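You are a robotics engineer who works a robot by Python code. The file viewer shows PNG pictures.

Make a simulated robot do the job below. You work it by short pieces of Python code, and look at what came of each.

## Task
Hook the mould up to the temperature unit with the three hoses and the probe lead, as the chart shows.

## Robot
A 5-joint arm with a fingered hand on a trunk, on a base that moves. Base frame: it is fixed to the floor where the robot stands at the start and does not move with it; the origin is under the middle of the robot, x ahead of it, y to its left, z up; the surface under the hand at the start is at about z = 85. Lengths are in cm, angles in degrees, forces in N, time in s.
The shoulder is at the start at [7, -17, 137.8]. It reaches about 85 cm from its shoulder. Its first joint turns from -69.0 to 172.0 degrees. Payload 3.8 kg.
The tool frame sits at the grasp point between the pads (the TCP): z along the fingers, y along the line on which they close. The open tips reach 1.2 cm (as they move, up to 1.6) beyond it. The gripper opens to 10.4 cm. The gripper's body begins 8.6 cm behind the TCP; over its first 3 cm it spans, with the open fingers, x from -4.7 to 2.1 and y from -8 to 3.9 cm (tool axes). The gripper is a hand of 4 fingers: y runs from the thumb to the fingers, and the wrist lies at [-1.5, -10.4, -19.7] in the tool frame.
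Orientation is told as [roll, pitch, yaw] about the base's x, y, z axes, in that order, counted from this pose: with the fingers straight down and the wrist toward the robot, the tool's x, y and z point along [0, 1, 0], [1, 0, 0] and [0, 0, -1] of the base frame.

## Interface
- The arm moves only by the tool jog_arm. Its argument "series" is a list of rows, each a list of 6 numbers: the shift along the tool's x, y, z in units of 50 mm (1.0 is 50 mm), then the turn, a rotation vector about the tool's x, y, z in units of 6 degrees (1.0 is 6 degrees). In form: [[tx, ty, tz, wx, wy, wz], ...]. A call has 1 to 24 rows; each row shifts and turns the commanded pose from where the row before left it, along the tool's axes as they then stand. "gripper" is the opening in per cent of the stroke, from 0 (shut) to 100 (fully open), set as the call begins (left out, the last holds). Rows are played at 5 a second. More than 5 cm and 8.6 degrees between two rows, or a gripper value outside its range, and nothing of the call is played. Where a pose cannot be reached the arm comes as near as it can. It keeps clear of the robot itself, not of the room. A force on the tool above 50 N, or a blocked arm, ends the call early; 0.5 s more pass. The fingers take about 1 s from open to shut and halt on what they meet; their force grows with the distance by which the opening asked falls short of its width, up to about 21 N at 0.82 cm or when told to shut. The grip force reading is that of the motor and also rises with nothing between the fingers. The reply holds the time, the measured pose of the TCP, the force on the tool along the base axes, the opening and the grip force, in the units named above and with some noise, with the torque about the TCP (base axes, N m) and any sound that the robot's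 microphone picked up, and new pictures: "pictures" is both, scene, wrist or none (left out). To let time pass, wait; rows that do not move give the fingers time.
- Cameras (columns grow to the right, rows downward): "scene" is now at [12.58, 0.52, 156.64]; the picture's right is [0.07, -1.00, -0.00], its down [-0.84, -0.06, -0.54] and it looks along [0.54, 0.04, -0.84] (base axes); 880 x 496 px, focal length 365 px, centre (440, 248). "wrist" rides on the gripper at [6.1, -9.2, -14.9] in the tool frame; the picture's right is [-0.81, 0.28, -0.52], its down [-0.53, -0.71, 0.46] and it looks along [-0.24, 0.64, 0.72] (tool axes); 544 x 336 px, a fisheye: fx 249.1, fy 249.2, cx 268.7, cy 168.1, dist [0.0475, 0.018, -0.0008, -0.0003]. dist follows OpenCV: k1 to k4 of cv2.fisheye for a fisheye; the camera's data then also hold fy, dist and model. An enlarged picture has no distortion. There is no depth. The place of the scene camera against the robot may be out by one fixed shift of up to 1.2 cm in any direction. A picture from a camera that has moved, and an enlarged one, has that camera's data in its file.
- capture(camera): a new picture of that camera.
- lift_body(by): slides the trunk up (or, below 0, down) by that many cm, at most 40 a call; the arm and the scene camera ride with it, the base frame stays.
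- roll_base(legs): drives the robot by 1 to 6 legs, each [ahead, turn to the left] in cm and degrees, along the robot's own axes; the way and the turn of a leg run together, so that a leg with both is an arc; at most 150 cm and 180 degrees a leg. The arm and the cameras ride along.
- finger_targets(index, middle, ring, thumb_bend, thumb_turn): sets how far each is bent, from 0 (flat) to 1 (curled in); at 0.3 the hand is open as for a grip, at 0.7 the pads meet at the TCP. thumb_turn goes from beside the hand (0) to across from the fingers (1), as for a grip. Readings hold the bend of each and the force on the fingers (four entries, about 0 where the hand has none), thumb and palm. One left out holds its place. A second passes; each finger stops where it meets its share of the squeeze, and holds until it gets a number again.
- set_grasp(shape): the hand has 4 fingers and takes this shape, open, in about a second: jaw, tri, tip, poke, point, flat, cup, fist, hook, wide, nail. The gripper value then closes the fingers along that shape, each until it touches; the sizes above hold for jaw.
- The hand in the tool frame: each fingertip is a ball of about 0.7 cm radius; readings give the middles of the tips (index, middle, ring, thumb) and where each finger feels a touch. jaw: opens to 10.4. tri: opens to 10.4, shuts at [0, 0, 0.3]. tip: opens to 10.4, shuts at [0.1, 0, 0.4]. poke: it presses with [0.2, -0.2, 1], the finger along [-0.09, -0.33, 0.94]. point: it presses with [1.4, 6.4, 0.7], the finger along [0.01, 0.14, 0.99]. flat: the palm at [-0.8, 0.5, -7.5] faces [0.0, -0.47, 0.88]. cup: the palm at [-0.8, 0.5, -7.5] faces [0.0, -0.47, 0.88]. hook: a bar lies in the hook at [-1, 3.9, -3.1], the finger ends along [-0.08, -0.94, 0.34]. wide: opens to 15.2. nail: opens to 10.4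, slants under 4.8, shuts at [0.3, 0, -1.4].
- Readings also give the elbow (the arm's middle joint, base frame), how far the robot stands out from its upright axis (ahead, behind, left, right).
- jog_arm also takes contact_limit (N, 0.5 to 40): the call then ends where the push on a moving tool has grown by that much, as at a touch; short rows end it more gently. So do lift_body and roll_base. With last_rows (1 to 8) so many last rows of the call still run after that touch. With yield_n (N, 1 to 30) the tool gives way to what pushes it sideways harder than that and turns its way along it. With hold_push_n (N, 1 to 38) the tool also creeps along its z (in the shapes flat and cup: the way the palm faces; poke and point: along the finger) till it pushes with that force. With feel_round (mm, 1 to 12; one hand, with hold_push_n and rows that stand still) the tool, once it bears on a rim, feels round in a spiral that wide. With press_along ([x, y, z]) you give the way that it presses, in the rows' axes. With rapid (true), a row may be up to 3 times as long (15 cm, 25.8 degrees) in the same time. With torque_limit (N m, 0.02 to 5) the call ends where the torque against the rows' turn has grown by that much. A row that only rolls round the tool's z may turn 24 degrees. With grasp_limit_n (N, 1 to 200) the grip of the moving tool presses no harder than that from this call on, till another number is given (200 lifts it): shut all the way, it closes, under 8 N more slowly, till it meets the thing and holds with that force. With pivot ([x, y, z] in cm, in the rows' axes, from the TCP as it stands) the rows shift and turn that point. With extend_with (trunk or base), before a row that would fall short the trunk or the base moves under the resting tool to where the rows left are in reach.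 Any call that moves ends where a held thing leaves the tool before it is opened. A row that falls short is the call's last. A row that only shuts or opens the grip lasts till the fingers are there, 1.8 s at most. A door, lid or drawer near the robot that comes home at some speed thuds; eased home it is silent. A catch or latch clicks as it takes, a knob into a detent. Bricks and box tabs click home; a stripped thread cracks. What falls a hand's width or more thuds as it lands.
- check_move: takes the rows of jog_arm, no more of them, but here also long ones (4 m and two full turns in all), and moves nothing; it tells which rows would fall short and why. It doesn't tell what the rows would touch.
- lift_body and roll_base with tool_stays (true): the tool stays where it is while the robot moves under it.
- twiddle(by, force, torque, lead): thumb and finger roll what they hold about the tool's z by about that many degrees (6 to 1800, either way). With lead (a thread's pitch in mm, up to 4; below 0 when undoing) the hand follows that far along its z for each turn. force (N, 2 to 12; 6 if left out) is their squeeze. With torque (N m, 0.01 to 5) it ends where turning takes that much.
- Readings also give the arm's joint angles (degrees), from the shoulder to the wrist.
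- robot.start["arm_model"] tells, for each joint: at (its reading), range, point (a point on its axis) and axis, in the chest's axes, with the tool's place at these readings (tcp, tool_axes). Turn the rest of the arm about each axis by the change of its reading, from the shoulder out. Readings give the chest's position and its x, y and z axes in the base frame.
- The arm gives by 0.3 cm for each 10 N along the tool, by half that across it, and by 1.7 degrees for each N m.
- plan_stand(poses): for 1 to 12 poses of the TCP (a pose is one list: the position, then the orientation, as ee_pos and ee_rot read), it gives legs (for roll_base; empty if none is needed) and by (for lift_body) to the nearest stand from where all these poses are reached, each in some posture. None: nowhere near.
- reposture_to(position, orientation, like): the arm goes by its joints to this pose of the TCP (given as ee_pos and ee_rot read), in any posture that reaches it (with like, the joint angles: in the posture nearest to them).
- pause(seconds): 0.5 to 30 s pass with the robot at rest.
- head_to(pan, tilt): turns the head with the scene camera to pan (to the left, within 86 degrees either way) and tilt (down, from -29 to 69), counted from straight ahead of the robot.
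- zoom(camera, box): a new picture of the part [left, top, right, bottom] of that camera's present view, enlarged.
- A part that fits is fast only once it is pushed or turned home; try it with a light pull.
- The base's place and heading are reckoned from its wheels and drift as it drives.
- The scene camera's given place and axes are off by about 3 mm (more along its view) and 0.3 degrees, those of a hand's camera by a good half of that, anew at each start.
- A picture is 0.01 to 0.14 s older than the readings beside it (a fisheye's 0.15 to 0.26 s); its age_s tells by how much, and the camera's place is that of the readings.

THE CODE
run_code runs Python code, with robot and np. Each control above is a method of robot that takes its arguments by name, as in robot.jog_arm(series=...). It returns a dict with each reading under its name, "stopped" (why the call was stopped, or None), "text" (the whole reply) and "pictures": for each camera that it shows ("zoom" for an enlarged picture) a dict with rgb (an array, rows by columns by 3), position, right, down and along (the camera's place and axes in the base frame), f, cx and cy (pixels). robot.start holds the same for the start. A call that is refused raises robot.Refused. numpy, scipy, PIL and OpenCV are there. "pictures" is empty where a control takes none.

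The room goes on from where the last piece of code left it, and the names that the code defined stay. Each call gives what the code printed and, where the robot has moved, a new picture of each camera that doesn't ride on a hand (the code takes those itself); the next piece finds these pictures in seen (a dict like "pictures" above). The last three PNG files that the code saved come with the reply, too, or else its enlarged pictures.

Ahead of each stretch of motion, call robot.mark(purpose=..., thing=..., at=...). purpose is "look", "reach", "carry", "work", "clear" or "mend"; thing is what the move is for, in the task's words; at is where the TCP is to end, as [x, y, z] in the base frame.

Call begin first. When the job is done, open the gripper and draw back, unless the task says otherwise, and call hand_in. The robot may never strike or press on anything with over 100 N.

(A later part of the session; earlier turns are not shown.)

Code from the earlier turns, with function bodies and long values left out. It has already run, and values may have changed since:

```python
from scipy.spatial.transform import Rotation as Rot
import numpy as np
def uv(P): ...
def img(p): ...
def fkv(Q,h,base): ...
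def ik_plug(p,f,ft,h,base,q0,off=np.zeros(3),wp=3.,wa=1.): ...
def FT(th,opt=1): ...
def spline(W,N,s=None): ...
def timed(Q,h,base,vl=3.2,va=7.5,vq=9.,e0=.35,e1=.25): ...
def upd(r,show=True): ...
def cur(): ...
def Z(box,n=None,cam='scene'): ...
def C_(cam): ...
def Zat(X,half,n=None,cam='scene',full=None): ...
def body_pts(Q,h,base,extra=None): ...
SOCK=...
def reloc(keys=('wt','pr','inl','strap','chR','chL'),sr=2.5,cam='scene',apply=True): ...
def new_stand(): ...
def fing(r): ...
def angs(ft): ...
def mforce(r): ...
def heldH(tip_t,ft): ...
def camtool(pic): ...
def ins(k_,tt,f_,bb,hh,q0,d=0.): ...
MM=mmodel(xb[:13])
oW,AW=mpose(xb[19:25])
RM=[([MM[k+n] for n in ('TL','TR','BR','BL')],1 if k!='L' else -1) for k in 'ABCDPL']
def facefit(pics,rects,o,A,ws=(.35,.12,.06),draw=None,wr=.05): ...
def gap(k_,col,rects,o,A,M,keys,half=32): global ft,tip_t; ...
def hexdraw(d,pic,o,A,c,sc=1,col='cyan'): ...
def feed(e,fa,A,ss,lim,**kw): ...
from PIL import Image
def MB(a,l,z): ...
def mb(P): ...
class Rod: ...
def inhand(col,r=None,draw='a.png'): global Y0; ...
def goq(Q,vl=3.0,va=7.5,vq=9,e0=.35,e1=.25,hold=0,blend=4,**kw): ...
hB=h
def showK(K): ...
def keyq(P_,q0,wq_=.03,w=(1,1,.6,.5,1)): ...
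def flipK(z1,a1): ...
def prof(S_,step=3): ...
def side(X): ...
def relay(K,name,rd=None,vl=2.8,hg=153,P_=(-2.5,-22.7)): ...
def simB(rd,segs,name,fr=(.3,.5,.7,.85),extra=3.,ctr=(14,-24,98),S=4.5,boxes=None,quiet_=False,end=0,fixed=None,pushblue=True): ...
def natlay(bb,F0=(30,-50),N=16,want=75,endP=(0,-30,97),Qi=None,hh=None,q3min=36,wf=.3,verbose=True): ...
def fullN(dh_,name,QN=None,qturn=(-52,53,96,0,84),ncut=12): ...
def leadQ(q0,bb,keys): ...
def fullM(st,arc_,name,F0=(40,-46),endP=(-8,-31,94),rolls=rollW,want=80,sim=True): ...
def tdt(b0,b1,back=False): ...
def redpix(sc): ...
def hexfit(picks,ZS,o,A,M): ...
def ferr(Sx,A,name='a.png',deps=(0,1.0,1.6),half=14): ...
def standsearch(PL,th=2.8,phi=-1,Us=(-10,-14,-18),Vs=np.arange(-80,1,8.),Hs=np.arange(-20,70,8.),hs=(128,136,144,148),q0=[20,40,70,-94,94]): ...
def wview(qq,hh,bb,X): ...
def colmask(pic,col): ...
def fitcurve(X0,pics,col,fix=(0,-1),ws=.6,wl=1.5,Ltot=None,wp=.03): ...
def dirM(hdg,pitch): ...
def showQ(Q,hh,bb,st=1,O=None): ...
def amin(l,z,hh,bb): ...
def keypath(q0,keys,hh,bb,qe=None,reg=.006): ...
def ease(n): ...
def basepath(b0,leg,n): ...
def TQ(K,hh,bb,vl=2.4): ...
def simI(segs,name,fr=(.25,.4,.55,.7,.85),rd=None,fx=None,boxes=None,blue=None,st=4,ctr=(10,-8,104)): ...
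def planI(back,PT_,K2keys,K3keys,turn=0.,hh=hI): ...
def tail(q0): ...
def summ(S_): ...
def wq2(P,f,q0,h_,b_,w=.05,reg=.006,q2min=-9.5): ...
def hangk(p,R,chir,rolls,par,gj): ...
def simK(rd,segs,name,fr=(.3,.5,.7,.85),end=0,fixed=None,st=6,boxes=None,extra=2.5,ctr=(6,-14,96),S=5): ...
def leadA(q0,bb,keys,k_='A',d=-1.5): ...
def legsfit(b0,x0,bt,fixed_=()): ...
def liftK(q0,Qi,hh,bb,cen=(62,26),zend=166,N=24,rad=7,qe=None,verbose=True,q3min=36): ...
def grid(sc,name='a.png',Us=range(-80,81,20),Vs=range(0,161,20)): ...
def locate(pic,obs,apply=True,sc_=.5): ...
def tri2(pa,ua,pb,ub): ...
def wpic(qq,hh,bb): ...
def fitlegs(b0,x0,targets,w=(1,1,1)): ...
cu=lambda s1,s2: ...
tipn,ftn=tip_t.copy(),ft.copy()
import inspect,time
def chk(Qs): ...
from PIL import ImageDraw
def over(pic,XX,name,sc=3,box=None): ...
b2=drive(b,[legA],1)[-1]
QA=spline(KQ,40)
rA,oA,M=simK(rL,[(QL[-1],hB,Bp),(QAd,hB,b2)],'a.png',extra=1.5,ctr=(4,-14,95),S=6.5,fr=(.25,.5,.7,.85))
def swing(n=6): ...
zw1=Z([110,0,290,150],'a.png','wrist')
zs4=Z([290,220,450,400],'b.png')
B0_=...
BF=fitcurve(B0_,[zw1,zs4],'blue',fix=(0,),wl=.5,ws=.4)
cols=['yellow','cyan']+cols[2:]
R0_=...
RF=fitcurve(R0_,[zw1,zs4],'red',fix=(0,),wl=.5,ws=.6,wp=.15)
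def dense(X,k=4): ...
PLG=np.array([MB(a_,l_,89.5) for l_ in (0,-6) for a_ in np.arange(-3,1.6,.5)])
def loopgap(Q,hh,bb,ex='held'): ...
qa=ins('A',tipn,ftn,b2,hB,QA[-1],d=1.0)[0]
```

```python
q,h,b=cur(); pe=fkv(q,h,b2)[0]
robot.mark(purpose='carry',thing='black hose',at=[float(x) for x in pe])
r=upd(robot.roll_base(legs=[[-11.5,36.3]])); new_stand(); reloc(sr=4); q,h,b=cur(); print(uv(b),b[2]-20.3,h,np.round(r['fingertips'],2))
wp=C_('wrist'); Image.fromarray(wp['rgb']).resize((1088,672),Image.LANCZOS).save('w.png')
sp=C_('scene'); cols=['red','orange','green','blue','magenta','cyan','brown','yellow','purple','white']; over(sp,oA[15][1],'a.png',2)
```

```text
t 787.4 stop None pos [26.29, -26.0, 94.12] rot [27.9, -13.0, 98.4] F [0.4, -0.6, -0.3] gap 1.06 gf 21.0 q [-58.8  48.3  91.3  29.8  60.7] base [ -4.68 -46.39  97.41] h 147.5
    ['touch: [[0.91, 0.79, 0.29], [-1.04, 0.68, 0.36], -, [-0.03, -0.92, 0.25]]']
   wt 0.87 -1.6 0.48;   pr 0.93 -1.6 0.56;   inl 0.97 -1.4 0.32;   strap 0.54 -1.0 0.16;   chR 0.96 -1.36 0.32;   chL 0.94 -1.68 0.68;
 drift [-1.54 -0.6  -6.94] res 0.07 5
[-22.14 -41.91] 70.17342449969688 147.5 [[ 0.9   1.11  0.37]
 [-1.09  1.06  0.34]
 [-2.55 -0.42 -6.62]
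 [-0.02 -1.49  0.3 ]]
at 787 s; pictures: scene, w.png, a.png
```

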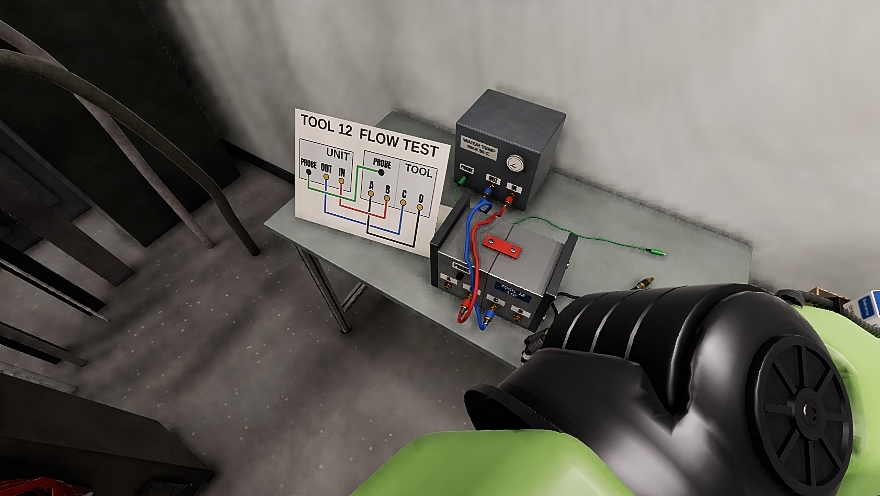

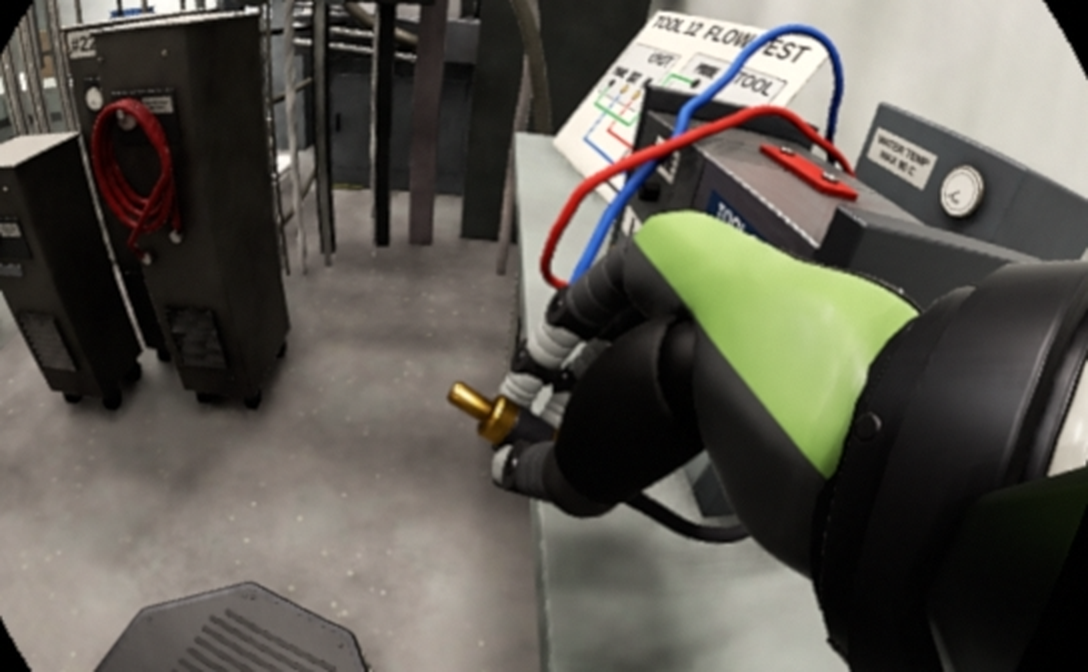

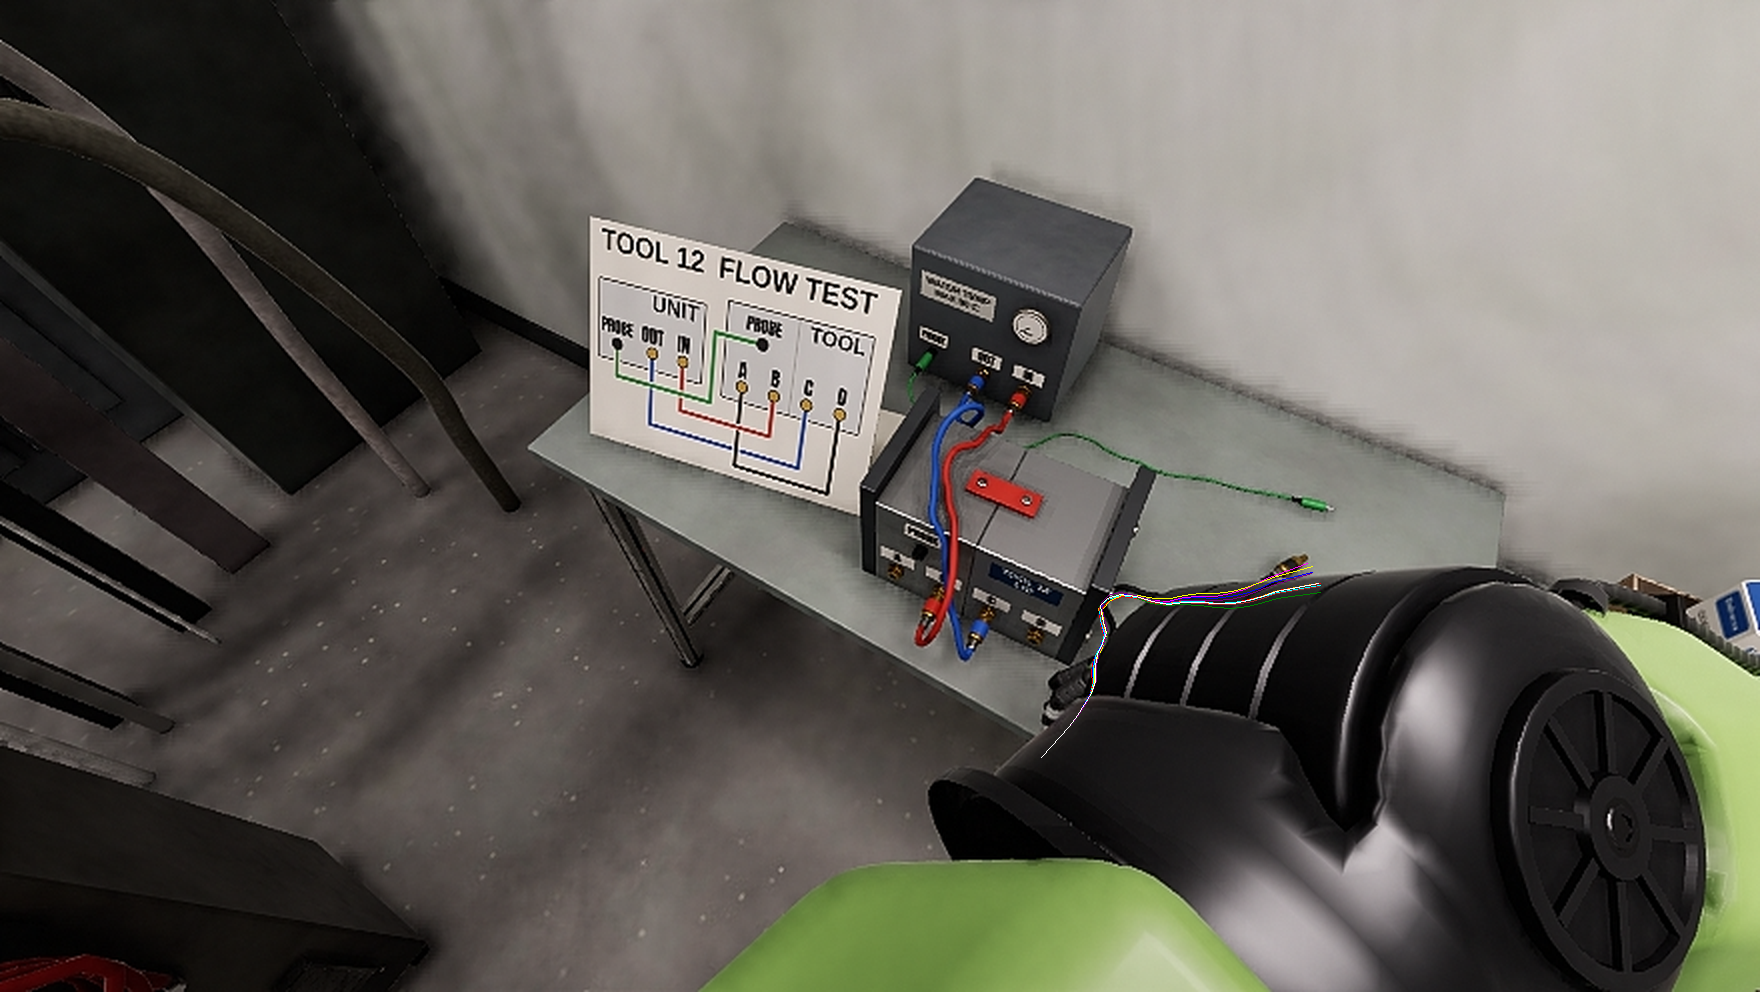

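```python
keysA2=[((-13,-10,91.5),110,8,.08),((-15.2,-3,91),80,5,.1),((-14.2,3.7,90.7),50,3,.12),((-9.7,7.8,90.2),22,1,.15),((-6.8,7,89.8),5,0,.15)]
hB=h; KQ=leadA(q,b,keysA2,d=-2.2); QA=spline(KQ,40); showQ(KQ,h,b)
for x in loopgap(QA[::3],h,b): print(x)
print(chk(spline(KQ,25)))
```

```text
[-59  48  91  30  61] [-10.4 -18.2  94.2] hdgM -195 pitch 26 phi -14 {}
[-41  26 118 -56  71] [-13.  -10.   91.5] hdgM 110 pitch 8 phi 13 {'blue1': 0.9}
[-24  13 114 -82  85] [-15.2  -3.   91. ] hdgM 80 pitch 5 phi 24 {'blue1': -0.4, 'blue2': 2.1}
[-11   8 105 -92 110] [-14.2   3.7  90.7] hdgM 50 pitch 3 phi 30 {'blue1': 0.9, 'blue2': 1.7}
[  1   8  92 -98 136] [-9.7  7.8 90.2] hdgM 22 pitch 1 phi 27 {'blue2': 1.2}
[   8   10   82 -104  151] [-6.8  7.  89.8] hdgM 5 pitch 0 phi 20 {'blue2': 0.6, 'pB': 1.2}
[  10   11   78 -107  155] [-5.7  5.8 89.7] hdgM 0 pitch 0 phi 15 {'sA': 2.2, 'blue1': 2.4, 'blue2': -0.1, 'pB': 0.0}
[(11.3, 11), (9.3, 11), (7.9, 11), (6.9, 11), (6.0, 11), (5.3, 11), (4.0, 7), (2.3, 7), (1.5, 7), (1.5, 14), (2.0, 14), (2.6, 7), (2.8, 11), (0.5, 11)]
[(9.3, 12), (7.1, 12), (5.6, 11), (4.5, 11), (3.6, 11), (2.7, 11), (1.9, 11), (2.4, 11), (3.3, 14), (4.0, 14), (4.6, 14), (4.8, 14), (4.4, 14), (2.5, 14)]
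[(10.8, 12), (8.8, 12), (7.5, 12), (6.7, 12), (6.2, 12), (5.7, 12), (5.1, 11), (5.4, 12), (6.4, 11), (5.9, 11), (5.1, 11), (4.3, 11), (3.2, 11), (0.8, 11)]
every row is in reach
at 787 s; pictures: scene
```

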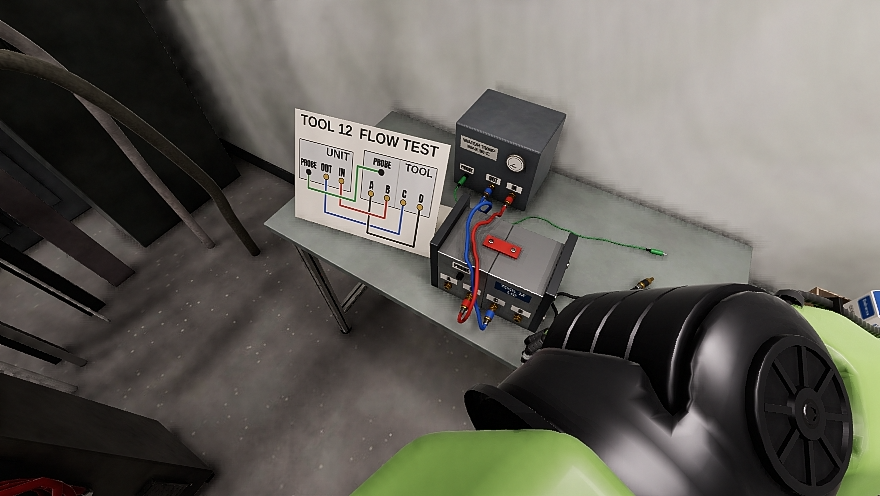

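```python
Qd=timed(QA,h,b,vl=2.2,va=7); pp=np.array([mb(x) for x in fkv(Qd,h,b)[0]]); print(len(Qd),pp[20:].round(1))
k=int(np.argmin(np.abs(pp[18:,0]+8.2)))+18; k=min(k,24); print(k)
robot.mark(purpose='carry',thing='black hose',at=[float(x) for x in fkv(QA[-1],h,b)[0]])
r=goq(Qd[:k+1],vl=2.5,va=7.5,e1=.35,pictures='wrist'); fing(r)
wp=C_('wrist'); Image.fromarray(wp['rgb']).resize((1088,672),Image.LANCZOS).save('w.png')
```

```text
30 [[-13.9   4.2  90.7]
 [-13.    5.5  90.5]
 [-11.8   6.6  90.4]
 [-10.6   7.4  90.3]
 [ -9.5   7.9  90.2]
 [ -8.5   7.9  90. ]
 [ -7.5   7.5  89.9]
 [ -6.7   6.9  89.8]
 [ -6.1   6.3  89.7]
 [ -5.7   5.8  89.7]]
24
t 792.6 stop None pos [14.08, -2.88, 90.15] rot [2.7, 27.2, -38.7] F [0.7, -0.1, -1.1] gap 1.06 gf 21.0 q [  1.5   8.4  91.5 -98.5 137. ] base [ -4.69 -46.38  97.43] h 147.5
    ['touch: [[0.75, 0.71, 0.26], [-1.16, 0.81, 0.29], -, [-0.17, -0.97, 0.34]]', "joints allow a turn about the tool's z of: [0.0, 0.0]"]
   tips [[0.7, 1.12, 0.27], [-1.09, 1.06, 0.34], [-2.55, -0.42, -6.62], [-0.19, -1.46, 0.27]] ff [8.6, 11.1, 0.1, 0.0, 19.4, 0.0] bend [0.68, 0.68, 1.0, 0.65, 1.0]
at 793 s; pictures: scene, w.png
```

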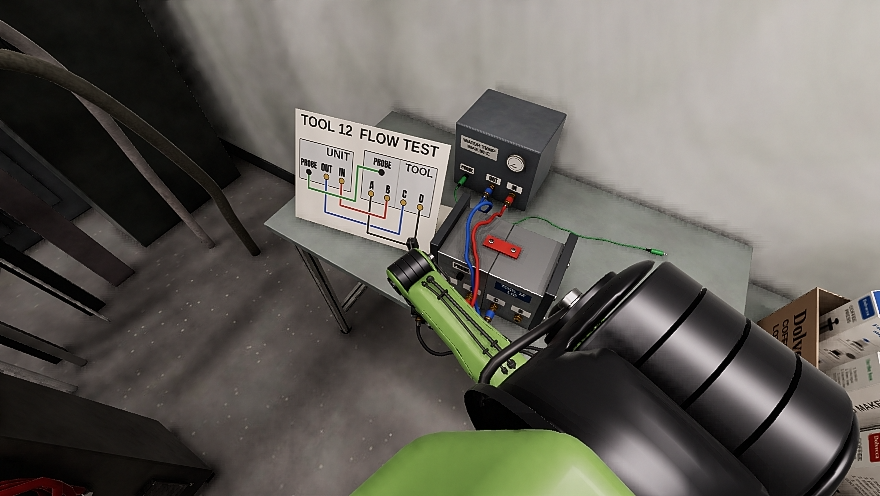

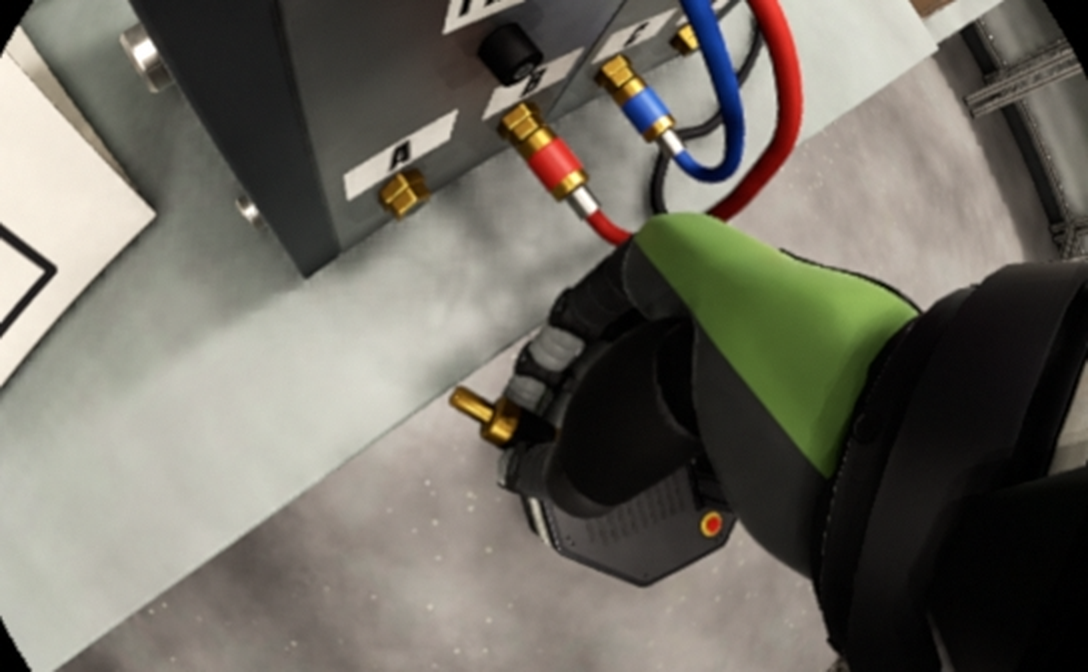

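```python
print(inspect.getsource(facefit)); print({k:np.round(v,2) for k,v in MM.items()}); print(type(RM), RM if len(str(RM))<900 else list(RM)); print(oW,np.round(AW,3), SOCK['B'])
e,fa,tt,ff=gap('A','black',RM,oW,AW,MM,['A','B'],half=34)
```

```text
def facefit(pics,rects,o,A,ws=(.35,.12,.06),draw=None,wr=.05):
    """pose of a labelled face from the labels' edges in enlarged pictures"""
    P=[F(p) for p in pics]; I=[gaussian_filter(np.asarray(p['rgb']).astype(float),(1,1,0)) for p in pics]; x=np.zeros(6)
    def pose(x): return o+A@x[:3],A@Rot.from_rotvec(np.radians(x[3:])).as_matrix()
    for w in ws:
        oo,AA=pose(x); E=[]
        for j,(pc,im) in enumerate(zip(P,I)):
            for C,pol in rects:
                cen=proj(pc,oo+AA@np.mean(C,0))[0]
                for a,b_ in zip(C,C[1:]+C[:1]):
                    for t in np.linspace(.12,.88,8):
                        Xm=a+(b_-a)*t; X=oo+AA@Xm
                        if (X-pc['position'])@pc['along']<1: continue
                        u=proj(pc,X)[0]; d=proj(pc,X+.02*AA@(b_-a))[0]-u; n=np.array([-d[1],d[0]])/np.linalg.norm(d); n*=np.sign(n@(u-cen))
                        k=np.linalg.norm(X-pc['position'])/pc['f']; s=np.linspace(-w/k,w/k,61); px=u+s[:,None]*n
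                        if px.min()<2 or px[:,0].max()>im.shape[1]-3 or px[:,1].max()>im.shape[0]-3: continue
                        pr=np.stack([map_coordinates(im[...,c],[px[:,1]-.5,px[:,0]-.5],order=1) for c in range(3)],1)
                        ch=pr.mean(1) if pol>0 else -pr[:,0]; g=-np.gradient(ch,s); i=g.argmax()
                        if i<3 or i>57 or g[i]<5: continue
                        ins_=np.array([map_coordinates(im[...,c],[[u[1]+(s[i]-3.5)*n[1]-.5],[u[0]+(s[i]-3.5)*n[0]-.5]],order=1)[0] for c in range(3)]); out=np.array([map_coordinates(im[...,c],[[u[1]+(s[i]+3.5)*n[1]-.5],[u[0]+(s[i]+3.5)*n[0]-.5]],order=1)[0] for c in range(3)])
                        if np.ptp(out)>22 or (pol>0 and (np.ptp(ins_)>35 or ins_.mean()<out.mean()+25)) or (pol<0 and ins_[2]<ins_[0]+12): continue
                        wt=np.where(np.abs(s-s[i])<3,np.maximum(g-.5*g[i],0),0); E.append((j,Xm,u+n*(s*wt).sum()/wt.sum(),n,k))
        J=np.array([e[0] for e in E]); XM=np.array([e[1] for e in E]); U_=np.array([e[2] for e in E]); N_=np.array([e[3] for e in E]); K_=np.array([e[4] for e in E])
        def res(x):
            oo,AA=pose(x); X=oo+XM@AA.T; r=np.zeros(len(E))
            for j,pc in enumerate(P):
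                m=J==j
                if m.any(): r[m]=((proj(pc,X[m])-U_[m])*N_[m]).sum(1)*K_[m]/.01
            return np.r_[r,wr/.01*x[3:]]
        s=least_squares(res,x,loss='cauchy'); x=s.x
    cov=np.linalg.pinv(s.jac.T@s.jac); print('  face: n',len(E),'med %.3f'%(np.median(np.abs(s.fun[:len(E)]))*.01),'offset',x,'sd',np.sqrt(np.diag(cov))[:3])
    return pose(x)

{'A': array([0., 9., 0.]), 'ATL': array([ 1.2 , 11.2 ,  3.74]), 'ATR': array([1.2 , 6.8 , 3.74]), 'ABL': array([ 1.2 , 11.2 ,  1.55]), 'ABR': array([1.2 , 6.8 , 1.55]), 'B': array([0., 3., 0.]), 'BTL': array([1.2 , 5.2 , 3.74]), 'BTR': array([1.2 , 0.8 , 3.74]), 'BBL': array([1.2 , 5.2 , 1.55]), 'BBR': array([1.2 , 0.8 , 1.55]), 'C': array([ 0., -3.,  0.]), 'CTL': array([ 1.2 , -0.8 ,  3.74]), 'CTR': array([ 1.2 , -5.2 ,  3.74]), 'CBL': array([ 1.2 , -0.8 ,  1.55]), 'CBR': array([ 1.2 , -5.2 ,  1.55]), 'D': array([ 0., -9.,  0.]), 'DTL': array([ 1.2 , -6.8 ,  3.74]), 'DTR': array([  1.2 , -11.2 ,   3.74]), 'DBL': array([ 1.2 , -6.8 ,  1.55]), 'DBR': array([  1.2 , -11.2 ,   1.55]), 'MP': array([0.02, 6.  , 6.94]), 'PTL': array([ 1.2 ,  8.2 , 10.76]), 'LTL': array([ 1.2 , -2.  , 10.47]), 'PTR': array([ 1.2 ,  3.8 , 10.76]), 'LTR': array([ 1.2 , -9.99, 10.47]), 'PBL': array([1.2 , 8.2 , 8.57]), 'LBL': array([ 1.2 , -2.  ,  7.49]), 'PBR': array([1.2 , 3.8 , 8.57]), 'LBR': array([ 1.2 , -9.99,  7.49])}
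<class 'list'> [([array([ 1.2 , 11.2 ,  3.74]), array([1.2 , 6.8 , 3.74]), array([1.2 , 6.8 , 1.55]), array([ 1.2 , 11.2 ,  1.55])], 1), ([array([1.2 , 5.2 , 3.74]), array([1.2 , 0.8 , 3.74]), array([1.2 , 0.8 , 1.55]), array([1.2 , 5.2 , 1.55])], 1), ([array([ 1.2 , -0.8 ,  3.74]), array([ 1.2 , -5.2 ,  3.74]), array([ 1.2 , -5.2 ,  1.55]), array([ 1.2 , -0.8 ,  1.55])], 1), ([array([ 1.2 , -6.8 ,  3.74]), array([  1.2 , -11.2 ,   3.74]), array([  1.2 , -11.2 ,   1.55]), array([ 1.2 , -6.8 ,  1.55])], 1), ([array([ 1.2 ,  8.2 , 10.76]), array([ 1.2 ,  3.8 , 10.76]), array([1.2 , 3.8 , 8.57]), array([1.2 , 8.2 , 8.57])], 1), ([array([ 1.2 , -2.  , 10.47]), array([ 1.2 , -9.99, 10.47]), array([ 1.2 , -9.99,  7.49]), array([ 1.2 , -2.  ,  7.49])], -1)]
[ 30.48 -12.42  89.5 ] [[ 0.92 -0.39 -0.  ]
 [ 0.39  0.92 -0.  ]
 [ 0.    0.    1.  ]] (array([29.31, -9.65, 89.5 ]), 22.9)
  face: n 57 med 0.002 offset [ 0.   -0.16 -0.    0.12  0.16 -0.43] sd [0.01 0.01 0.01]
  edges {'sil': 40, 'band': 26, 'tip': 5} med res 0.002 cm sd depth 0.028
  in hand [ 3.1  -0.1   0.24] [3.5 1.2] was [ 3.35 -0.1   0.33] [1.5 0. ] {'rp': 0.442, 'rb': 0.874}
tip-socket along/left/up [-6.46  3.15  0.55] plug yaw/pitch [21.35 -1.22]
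at 793 s; pictures: w.png, a.png
```

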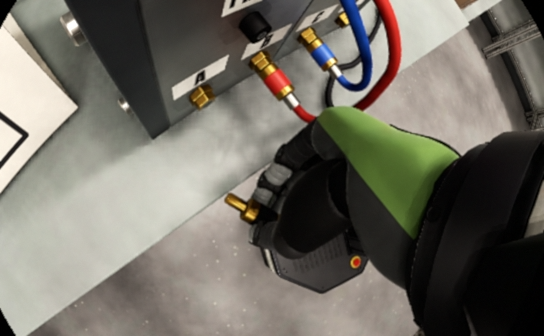

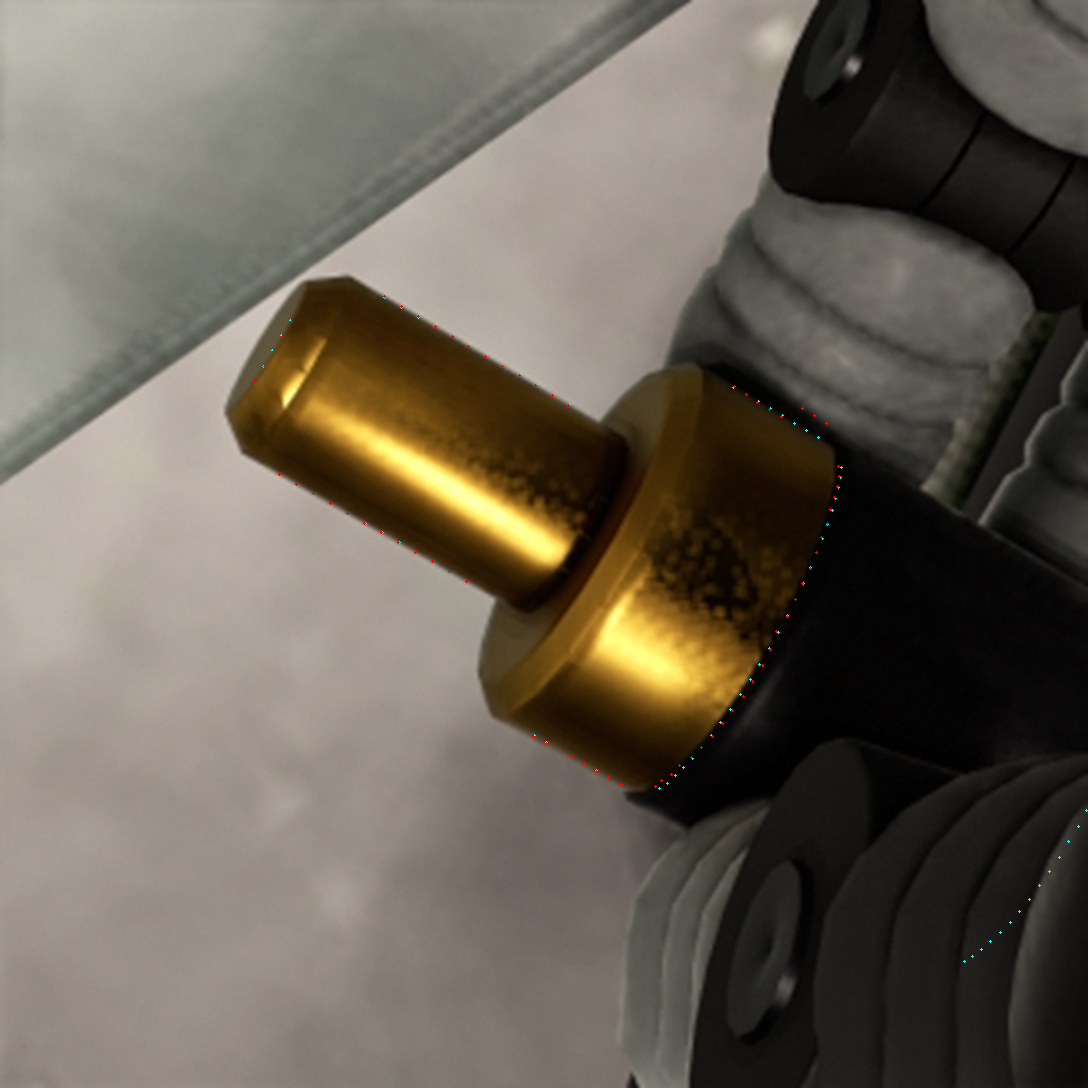

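```python
tip_t=np.array([3.12,-.1,.26]); ft=ff*.7+FT(2)*.3; ft/=np.linalg.norm(ft); print(angs(ft))
oA_=oW+AW@[0,-.16,0]; AA_=AW@Rot.from_rotvec(np.radians([0,0,-.25])).as_matrix(); SxA=oA_+AA_@MM['A']
q,h,b=cur(); p,R,_=fkv(q,h,b); dc=camtool(C_('wrist'))[0]-p; print(dc, SxA-SOCK['A'][0])
qe=ik_plug(SxA-dc-2.0*AA_[:,0],AA_[:,0],ft,h,b,QA[-1],off=tip_t)
Q=spline([q,KQ[5]+.6*(qe-KQ[6]),qe],12); showQ(Q[::2],h,b); print(qe); print(loopgap(qe,h,b))
robot.mark(purpose='carry',thing='black hose',at=[float(x) for x in fkv(qe,h,b)[0]])
r=goq(Q,vl=1.2,va=5,hold=2); fing(r)
wf=C_('wrist'); Image.fromarray(wf['rgb']).resize((1088,672),Image.LANCZOS).save('w.png')
ZS={k:Zat(oA_+AA_@(MM[k]+[.3,0,0]),22,None,'wrist',wf) for k in 'AB'}
im=Image.new('RGB',(2176,1088))
for i,k in enumerate('AB'):
    s_=img(ZS[k]).resize((1088,1088),Image.BICUBIC); d_=ImageDraw.Draw(s_); hexdraw(d_,ZS[k],oA_,AA_,MM[k],2); im.paste(s_,(1088*i,0))
im.save('b.png'); tt,ff=inhand('black',r)
```

```text
[3.1 0.9]
[ 0.21 -0.09 -0.2 ] [ 0.1  -0.13 -0.  ]
[  2   8  92 -98 137] [-9.5  7.9 90.3] hdgM 21 pitch 1 phi 27 {'blue2': 1.2}
[  3   9  90 -99 141] [-8.9  7.9 90.2] hdgM 17 pitch 1 phi 26 {'blue2': 1.2}
[   4    9   88 -100  144] [-8.2  7.9 90.1] hdgM 13 pitch 1 phi 25 {'blue2': 1.1}
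[   5    9   86 -102  148] [-7.5  7.6 90. ] hdgM 9 pitch 1 phi 24 {'blue2': 0.9, 'pB': 2.0}
[   7   10   84 -103  151] [-6.8  7.1 89.9] hdgM 6 pitch 1 phi 22 {'blue2': 0.6, 'pB': 1.3}
[   8   10   82 -104  154] [-5.9  6.3 89.8] hdgM 2 pitch 2 phi 19 {'sA': 2.4, 'blue1': 2.3, 'blue2': 0.1, 'pB': 0.2}
[   8.21   10.91   80.78 -105.24  155.43]
[[(0.4, 11)], [(2.3, 14)], [(0.5, 11)]]
t 794.5 stop None pos [18.79, -2.56, 89.53] rot [3.4, 17.8, -59.5] F [1.1, 0.6, -0.1] gap 1.03 gf 21.5 q [   8.6   10.9   80.1 -105.2  155.3] base [ -4.69 -46.39  97.43] h 147.5
    ['mean force: [0.33, 0.17, -0.7]', 'touch: [[0.81, 0.9, 0.25], [-0.89, 0.78, 0.32], -, [-0.13, -1.03, 0.34]]', "joints allow a turn about the tool's z of: [0.0, 0.0]"]
   tips [[0.82, 1.15, 0.28], [-0.9, 1.06, 0.28], [-2.55, -0.42, -6.62], [-0.09, -1.48, 0.33]] ff [8.1, 11.6, 0.0, 0.0, 19.7, 0.0] bend [0.68, 0.68, 1.0, 0.65, 1.0]
  edges {'sil': 40, 'band': 34, 'tip': 5} med res 0.003 cm sd depth 0.040
  in hand [ 3.15 -0.13  0.27] [2.6 0.2] was [ 3.12 -0.1   0.26] [3.1 0.9] {'rp': 0.44, 'rb': 0.88}
   pinch [-0.15 -0.14  0.12]
at 795 s; pictures: scene, w.png, a.png
```

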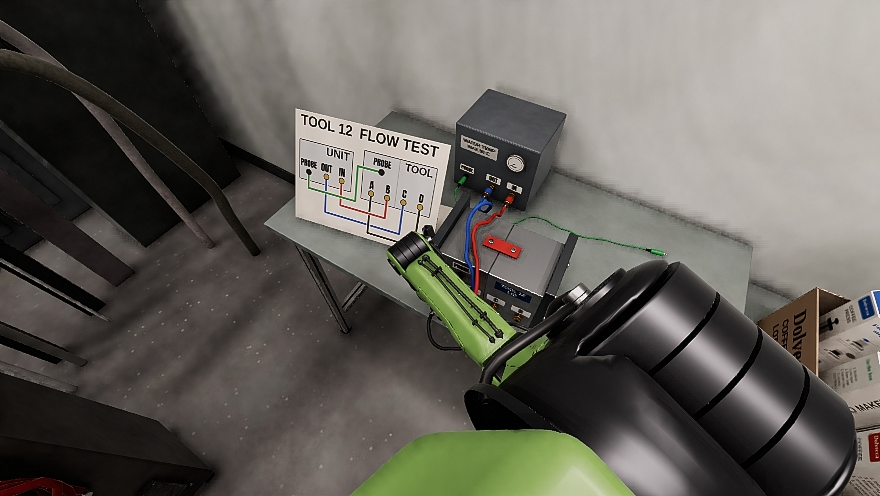

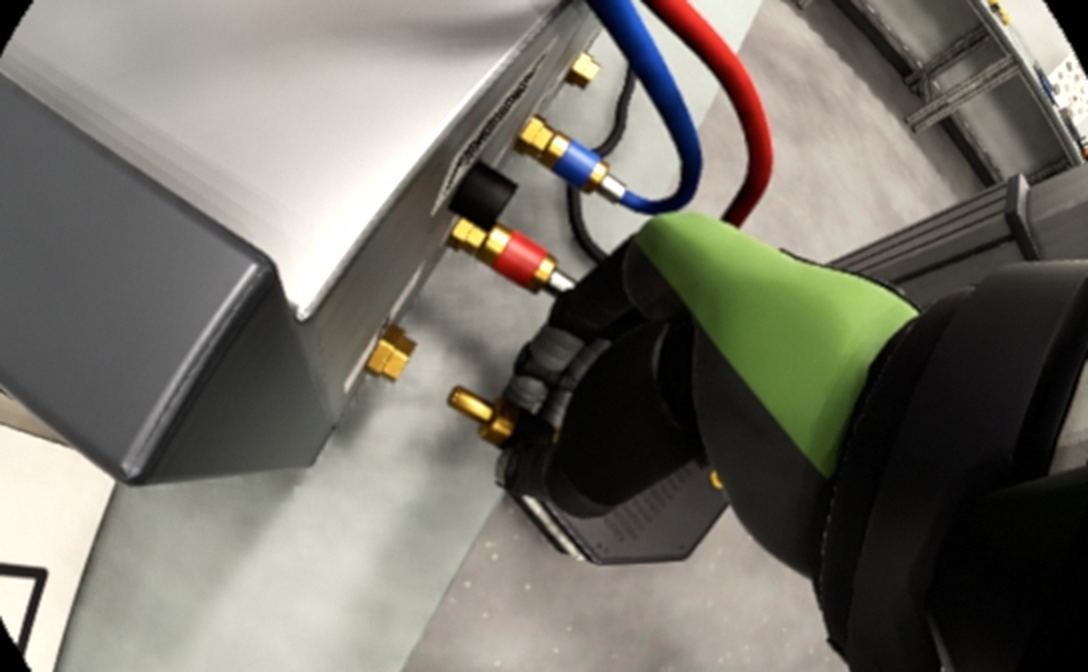

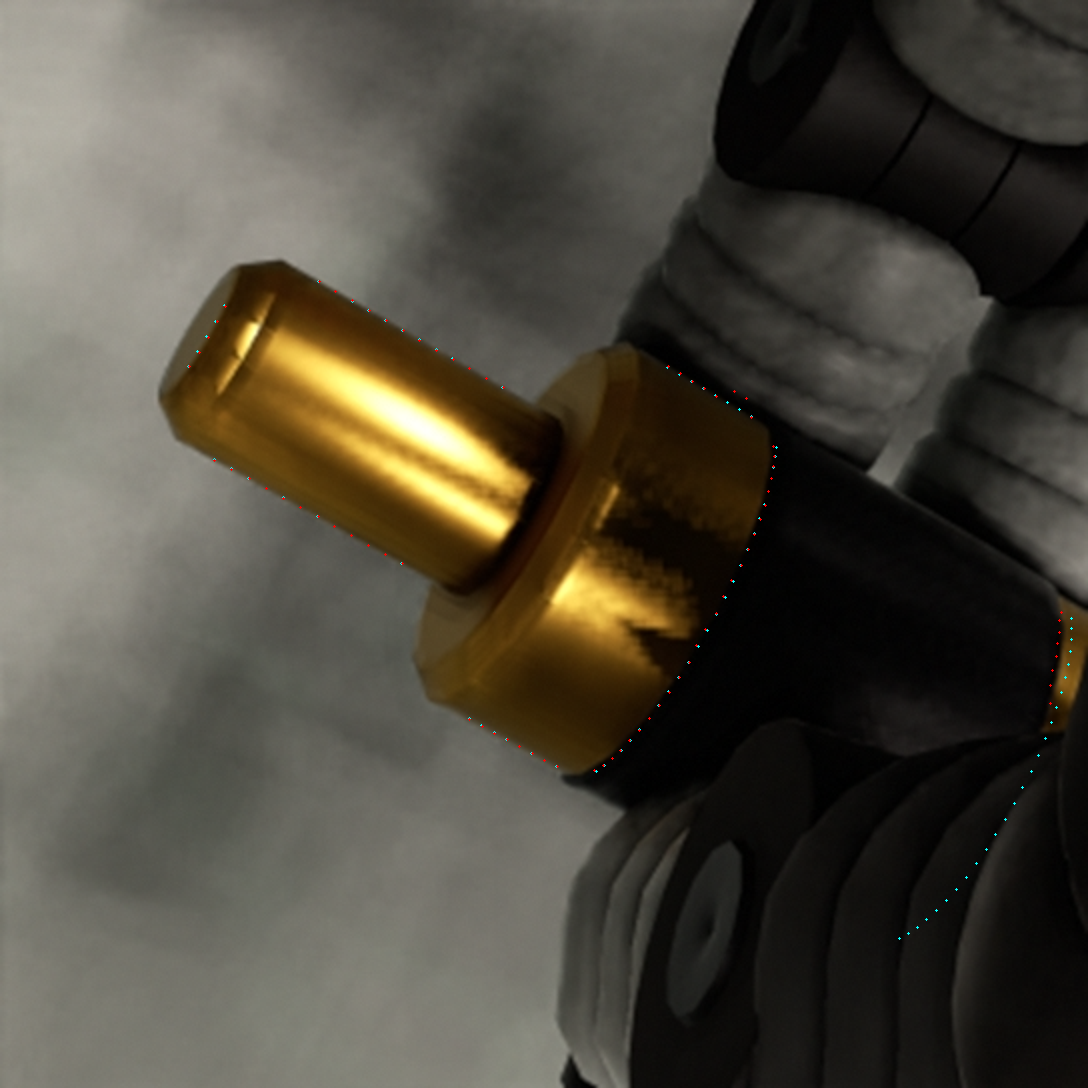

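```python
ZS={k:Zat(oA_+AA_@(MM[k]+[.3,0,0]),16,None,'wrist',wf) for k in 'ACD'}
im=Image.new('RGB',(3*816,816))
for i,k in enumerate('ACD'):
    s_=img(ZS[k]).resize((816,816),Image.BICUBIC); d_=ImageDraw.Draw(s_); hexdraw(d_,ZS[k],oA_,AA_,MM[k],1.5); im.paste(s_,(816*i,0))
im.save('b.png')
p1,R1=camtool(ZS['A']); e=AA_.T@(p1+R1@tt-SxA); fa=AA_.T@(R1@ff); print(e,np.degrees([np.arctan2(fa[1],fa[0]),np.arcsin(fa[2])]))
```

```text
[-1.93  0.24  0.05] [0.65 0.59]
at 795 s; pictures: none, as the robot has not moved
```

View /workdir/runs/start0/b.png

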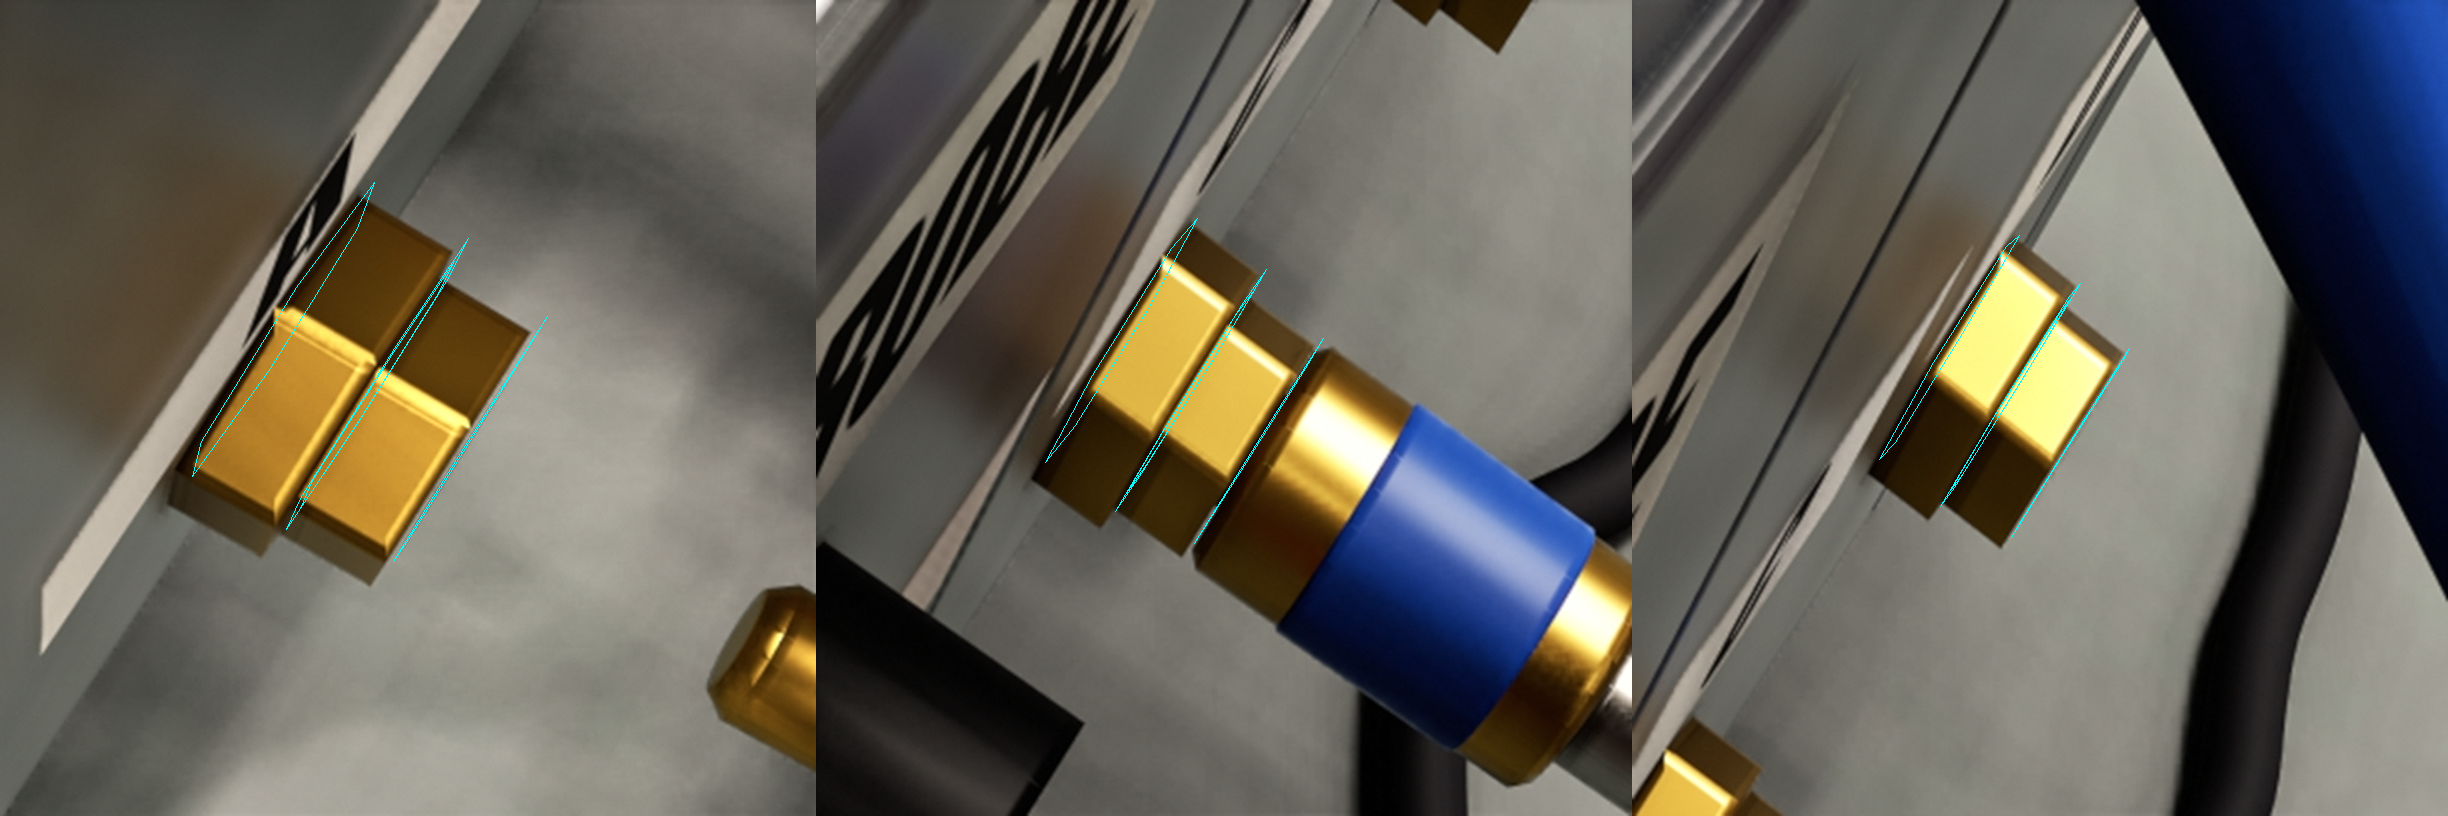

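```python
def pk(k,off,L,sc=1.5): return [(k,s,big,ang,(u-off)/sc,v/sc) for s,big,ang,u,v in L]
picks=pk('A',0,[(0,0,-60,530,333),(0,0,0,469,426),(0,0,60,388,553),(0,0,120,371,586),(.6,1,-60,452,250),(.6,1,0,376,361),(.6,1,60,278,520),(.6,1,120,263,556)])+pk('C',816,[(.6,1,-60,1260,275),(.6,1,0,1233,305),(.6,1,60,1156,433),(.6,1,120,1102,527),(0,0,0,1291,375),(0,0,60,1229,478),(0,0,120,1183,556)])+pk('D',1632,[(.6,1,-60,2075,286),(.6,1,0,2059,298),(.6,1,60,1990,414),(.6,1,120,1929,520),(0,0,-60,2124,354),(0,0,0,2113,364),(0,0,60,2053,462),(0,0,120,2002,548)])
o2,A2_=hexfit(picks,ZS,oA_,AA_,MM); Sx=o2+A2_@MM['A']
e=A2_.T@(p1+R1@tt-Sx); fa=A2_.T@(R1@ff); print(e,np.degrees([np.arctan2(fa[1],fa[0]),np.arcsin(fa[2])]))
```

```text
hexfit [ 0.03  0.15  0.04 -0.04  1.03  0.87] res 0.04 sd [0.   0.01 0.01]
[-1.97  0.08  0.01] [0.69 0.59]
at 795 s; pictures: none, as the robot has not moved
```

```python
tip_t,ft=tt.copy(),ff.copy(); A_=A2_
robot.mark(purpose='work',thing='black hose',at=[float(x) for x in fkv(*cur())[0]+2.9*A_[:,0]])
r=feed(e,fa,A_,[.4,.9,1.3,1.65,1.95,2.2,2.45,2.7,2.9,2.9],lim=5); fing(r)
wf=C_('wrist'); z=Zat(Sx-1.5*A_[:,0],48,None,'wrist',wf); img(z).resize((1088,1088),Image.BICUBIC).save('w.png')
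```

```text
t 796.6 stop stopped in row 8: the force on the tool changed by as much as was asked; the commanded pose now lies on the row's line, as far along as the tool got pos [20.44, -1.75, 89.62] rot [2.4, 14.0, -60.4] F [-1.5, -0.7, 0.1] gap 1.03 gf 21.3 q [  12.7   12.3   73.6 -106.5  154. ] base [ -4.69 -46.33  97.43] h 147.41
    ['touch: [[0.8, 0.77, 0.29], [-0.98, 0.7, 0.24], -, [-0.12, -0.99, 0.33]]', "joints allow a turn about the tool's z of: [0.0, 0.0]", "stopped in row 8: the force on the tool changed by as much as was asked; the commanded pose now lies on the row's line, as far along as the tool got"]
moved [ 1.98 -0.14 -0.14] F [-1.65 -0.07  0.1 ] [8.7, 10.8, 0.0, 0.0, 19.7, 0.0]
   tips [[0.82, 1.15, 0.28], [-0.9, 1.06, 0.28], [-2.55, -0.42, -6.62], [-0.09, -1.48, 0.33]] ff [8.7, 10.8, 0.0, 0.0, 19.7, 0.0] bend [0.68, 0.68, 1.0, 0.65, 1.0]
at 797 s; pictures: scene, w.png
```

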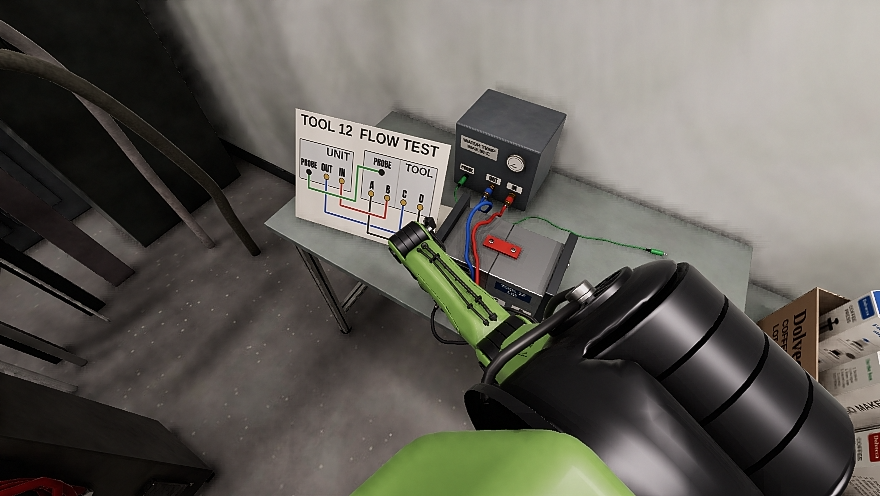

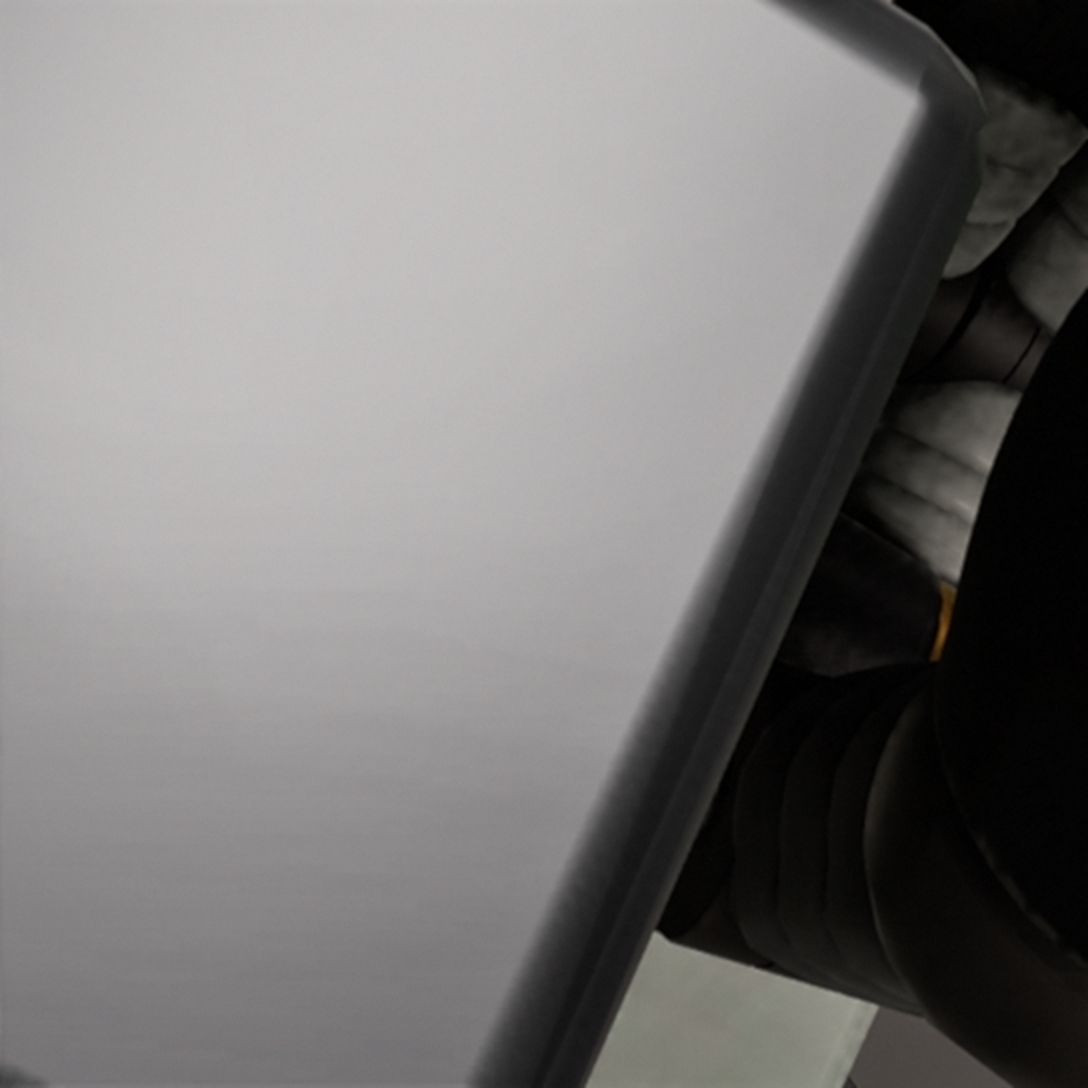

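```python
r=upd(robot.pause(seconds=2)); print(A_.T@mforce(r), A_.T@np.array(r['torque']))
wf=C_('wrist'); p1,R1=camtool(wf); print('tip by model',A_.T@(p1+R1@tip_t-Sx), A_.T@(R1@ft))
img(wf).resize((1088,672),Image.LANCZOS).save('w.png')
z=Zat(Sx-2*A_[:,0],22,'a.png')
```

```text
t 798.6 stop None pos [20.44, -1.75, 89.63] rot [2.4, 14.0, -60.3] F [-3.1, -1.3, -0.3] gap 1.03 gf 20.7 q [  12.7   12.4   73.6 -106.4  154. ] base [ -4.71 -46.33  97.43] h 147.41
    ['mean force: [-3.08, -1.14, -0.23]', 'touch: [[0.87, 0.76, 0.27], [-0.86, 0.9, 0.31], -, [-0.16, -1.03, 0.34]]']
[-3.28  0.13 -0.22] [ 0.01 -0.01  0.01]
tip by model [ 0.02 -0.12 -0.03] [ 1.  0. -0.]
at 799 s; pictures: scene, w.png, a.png
```

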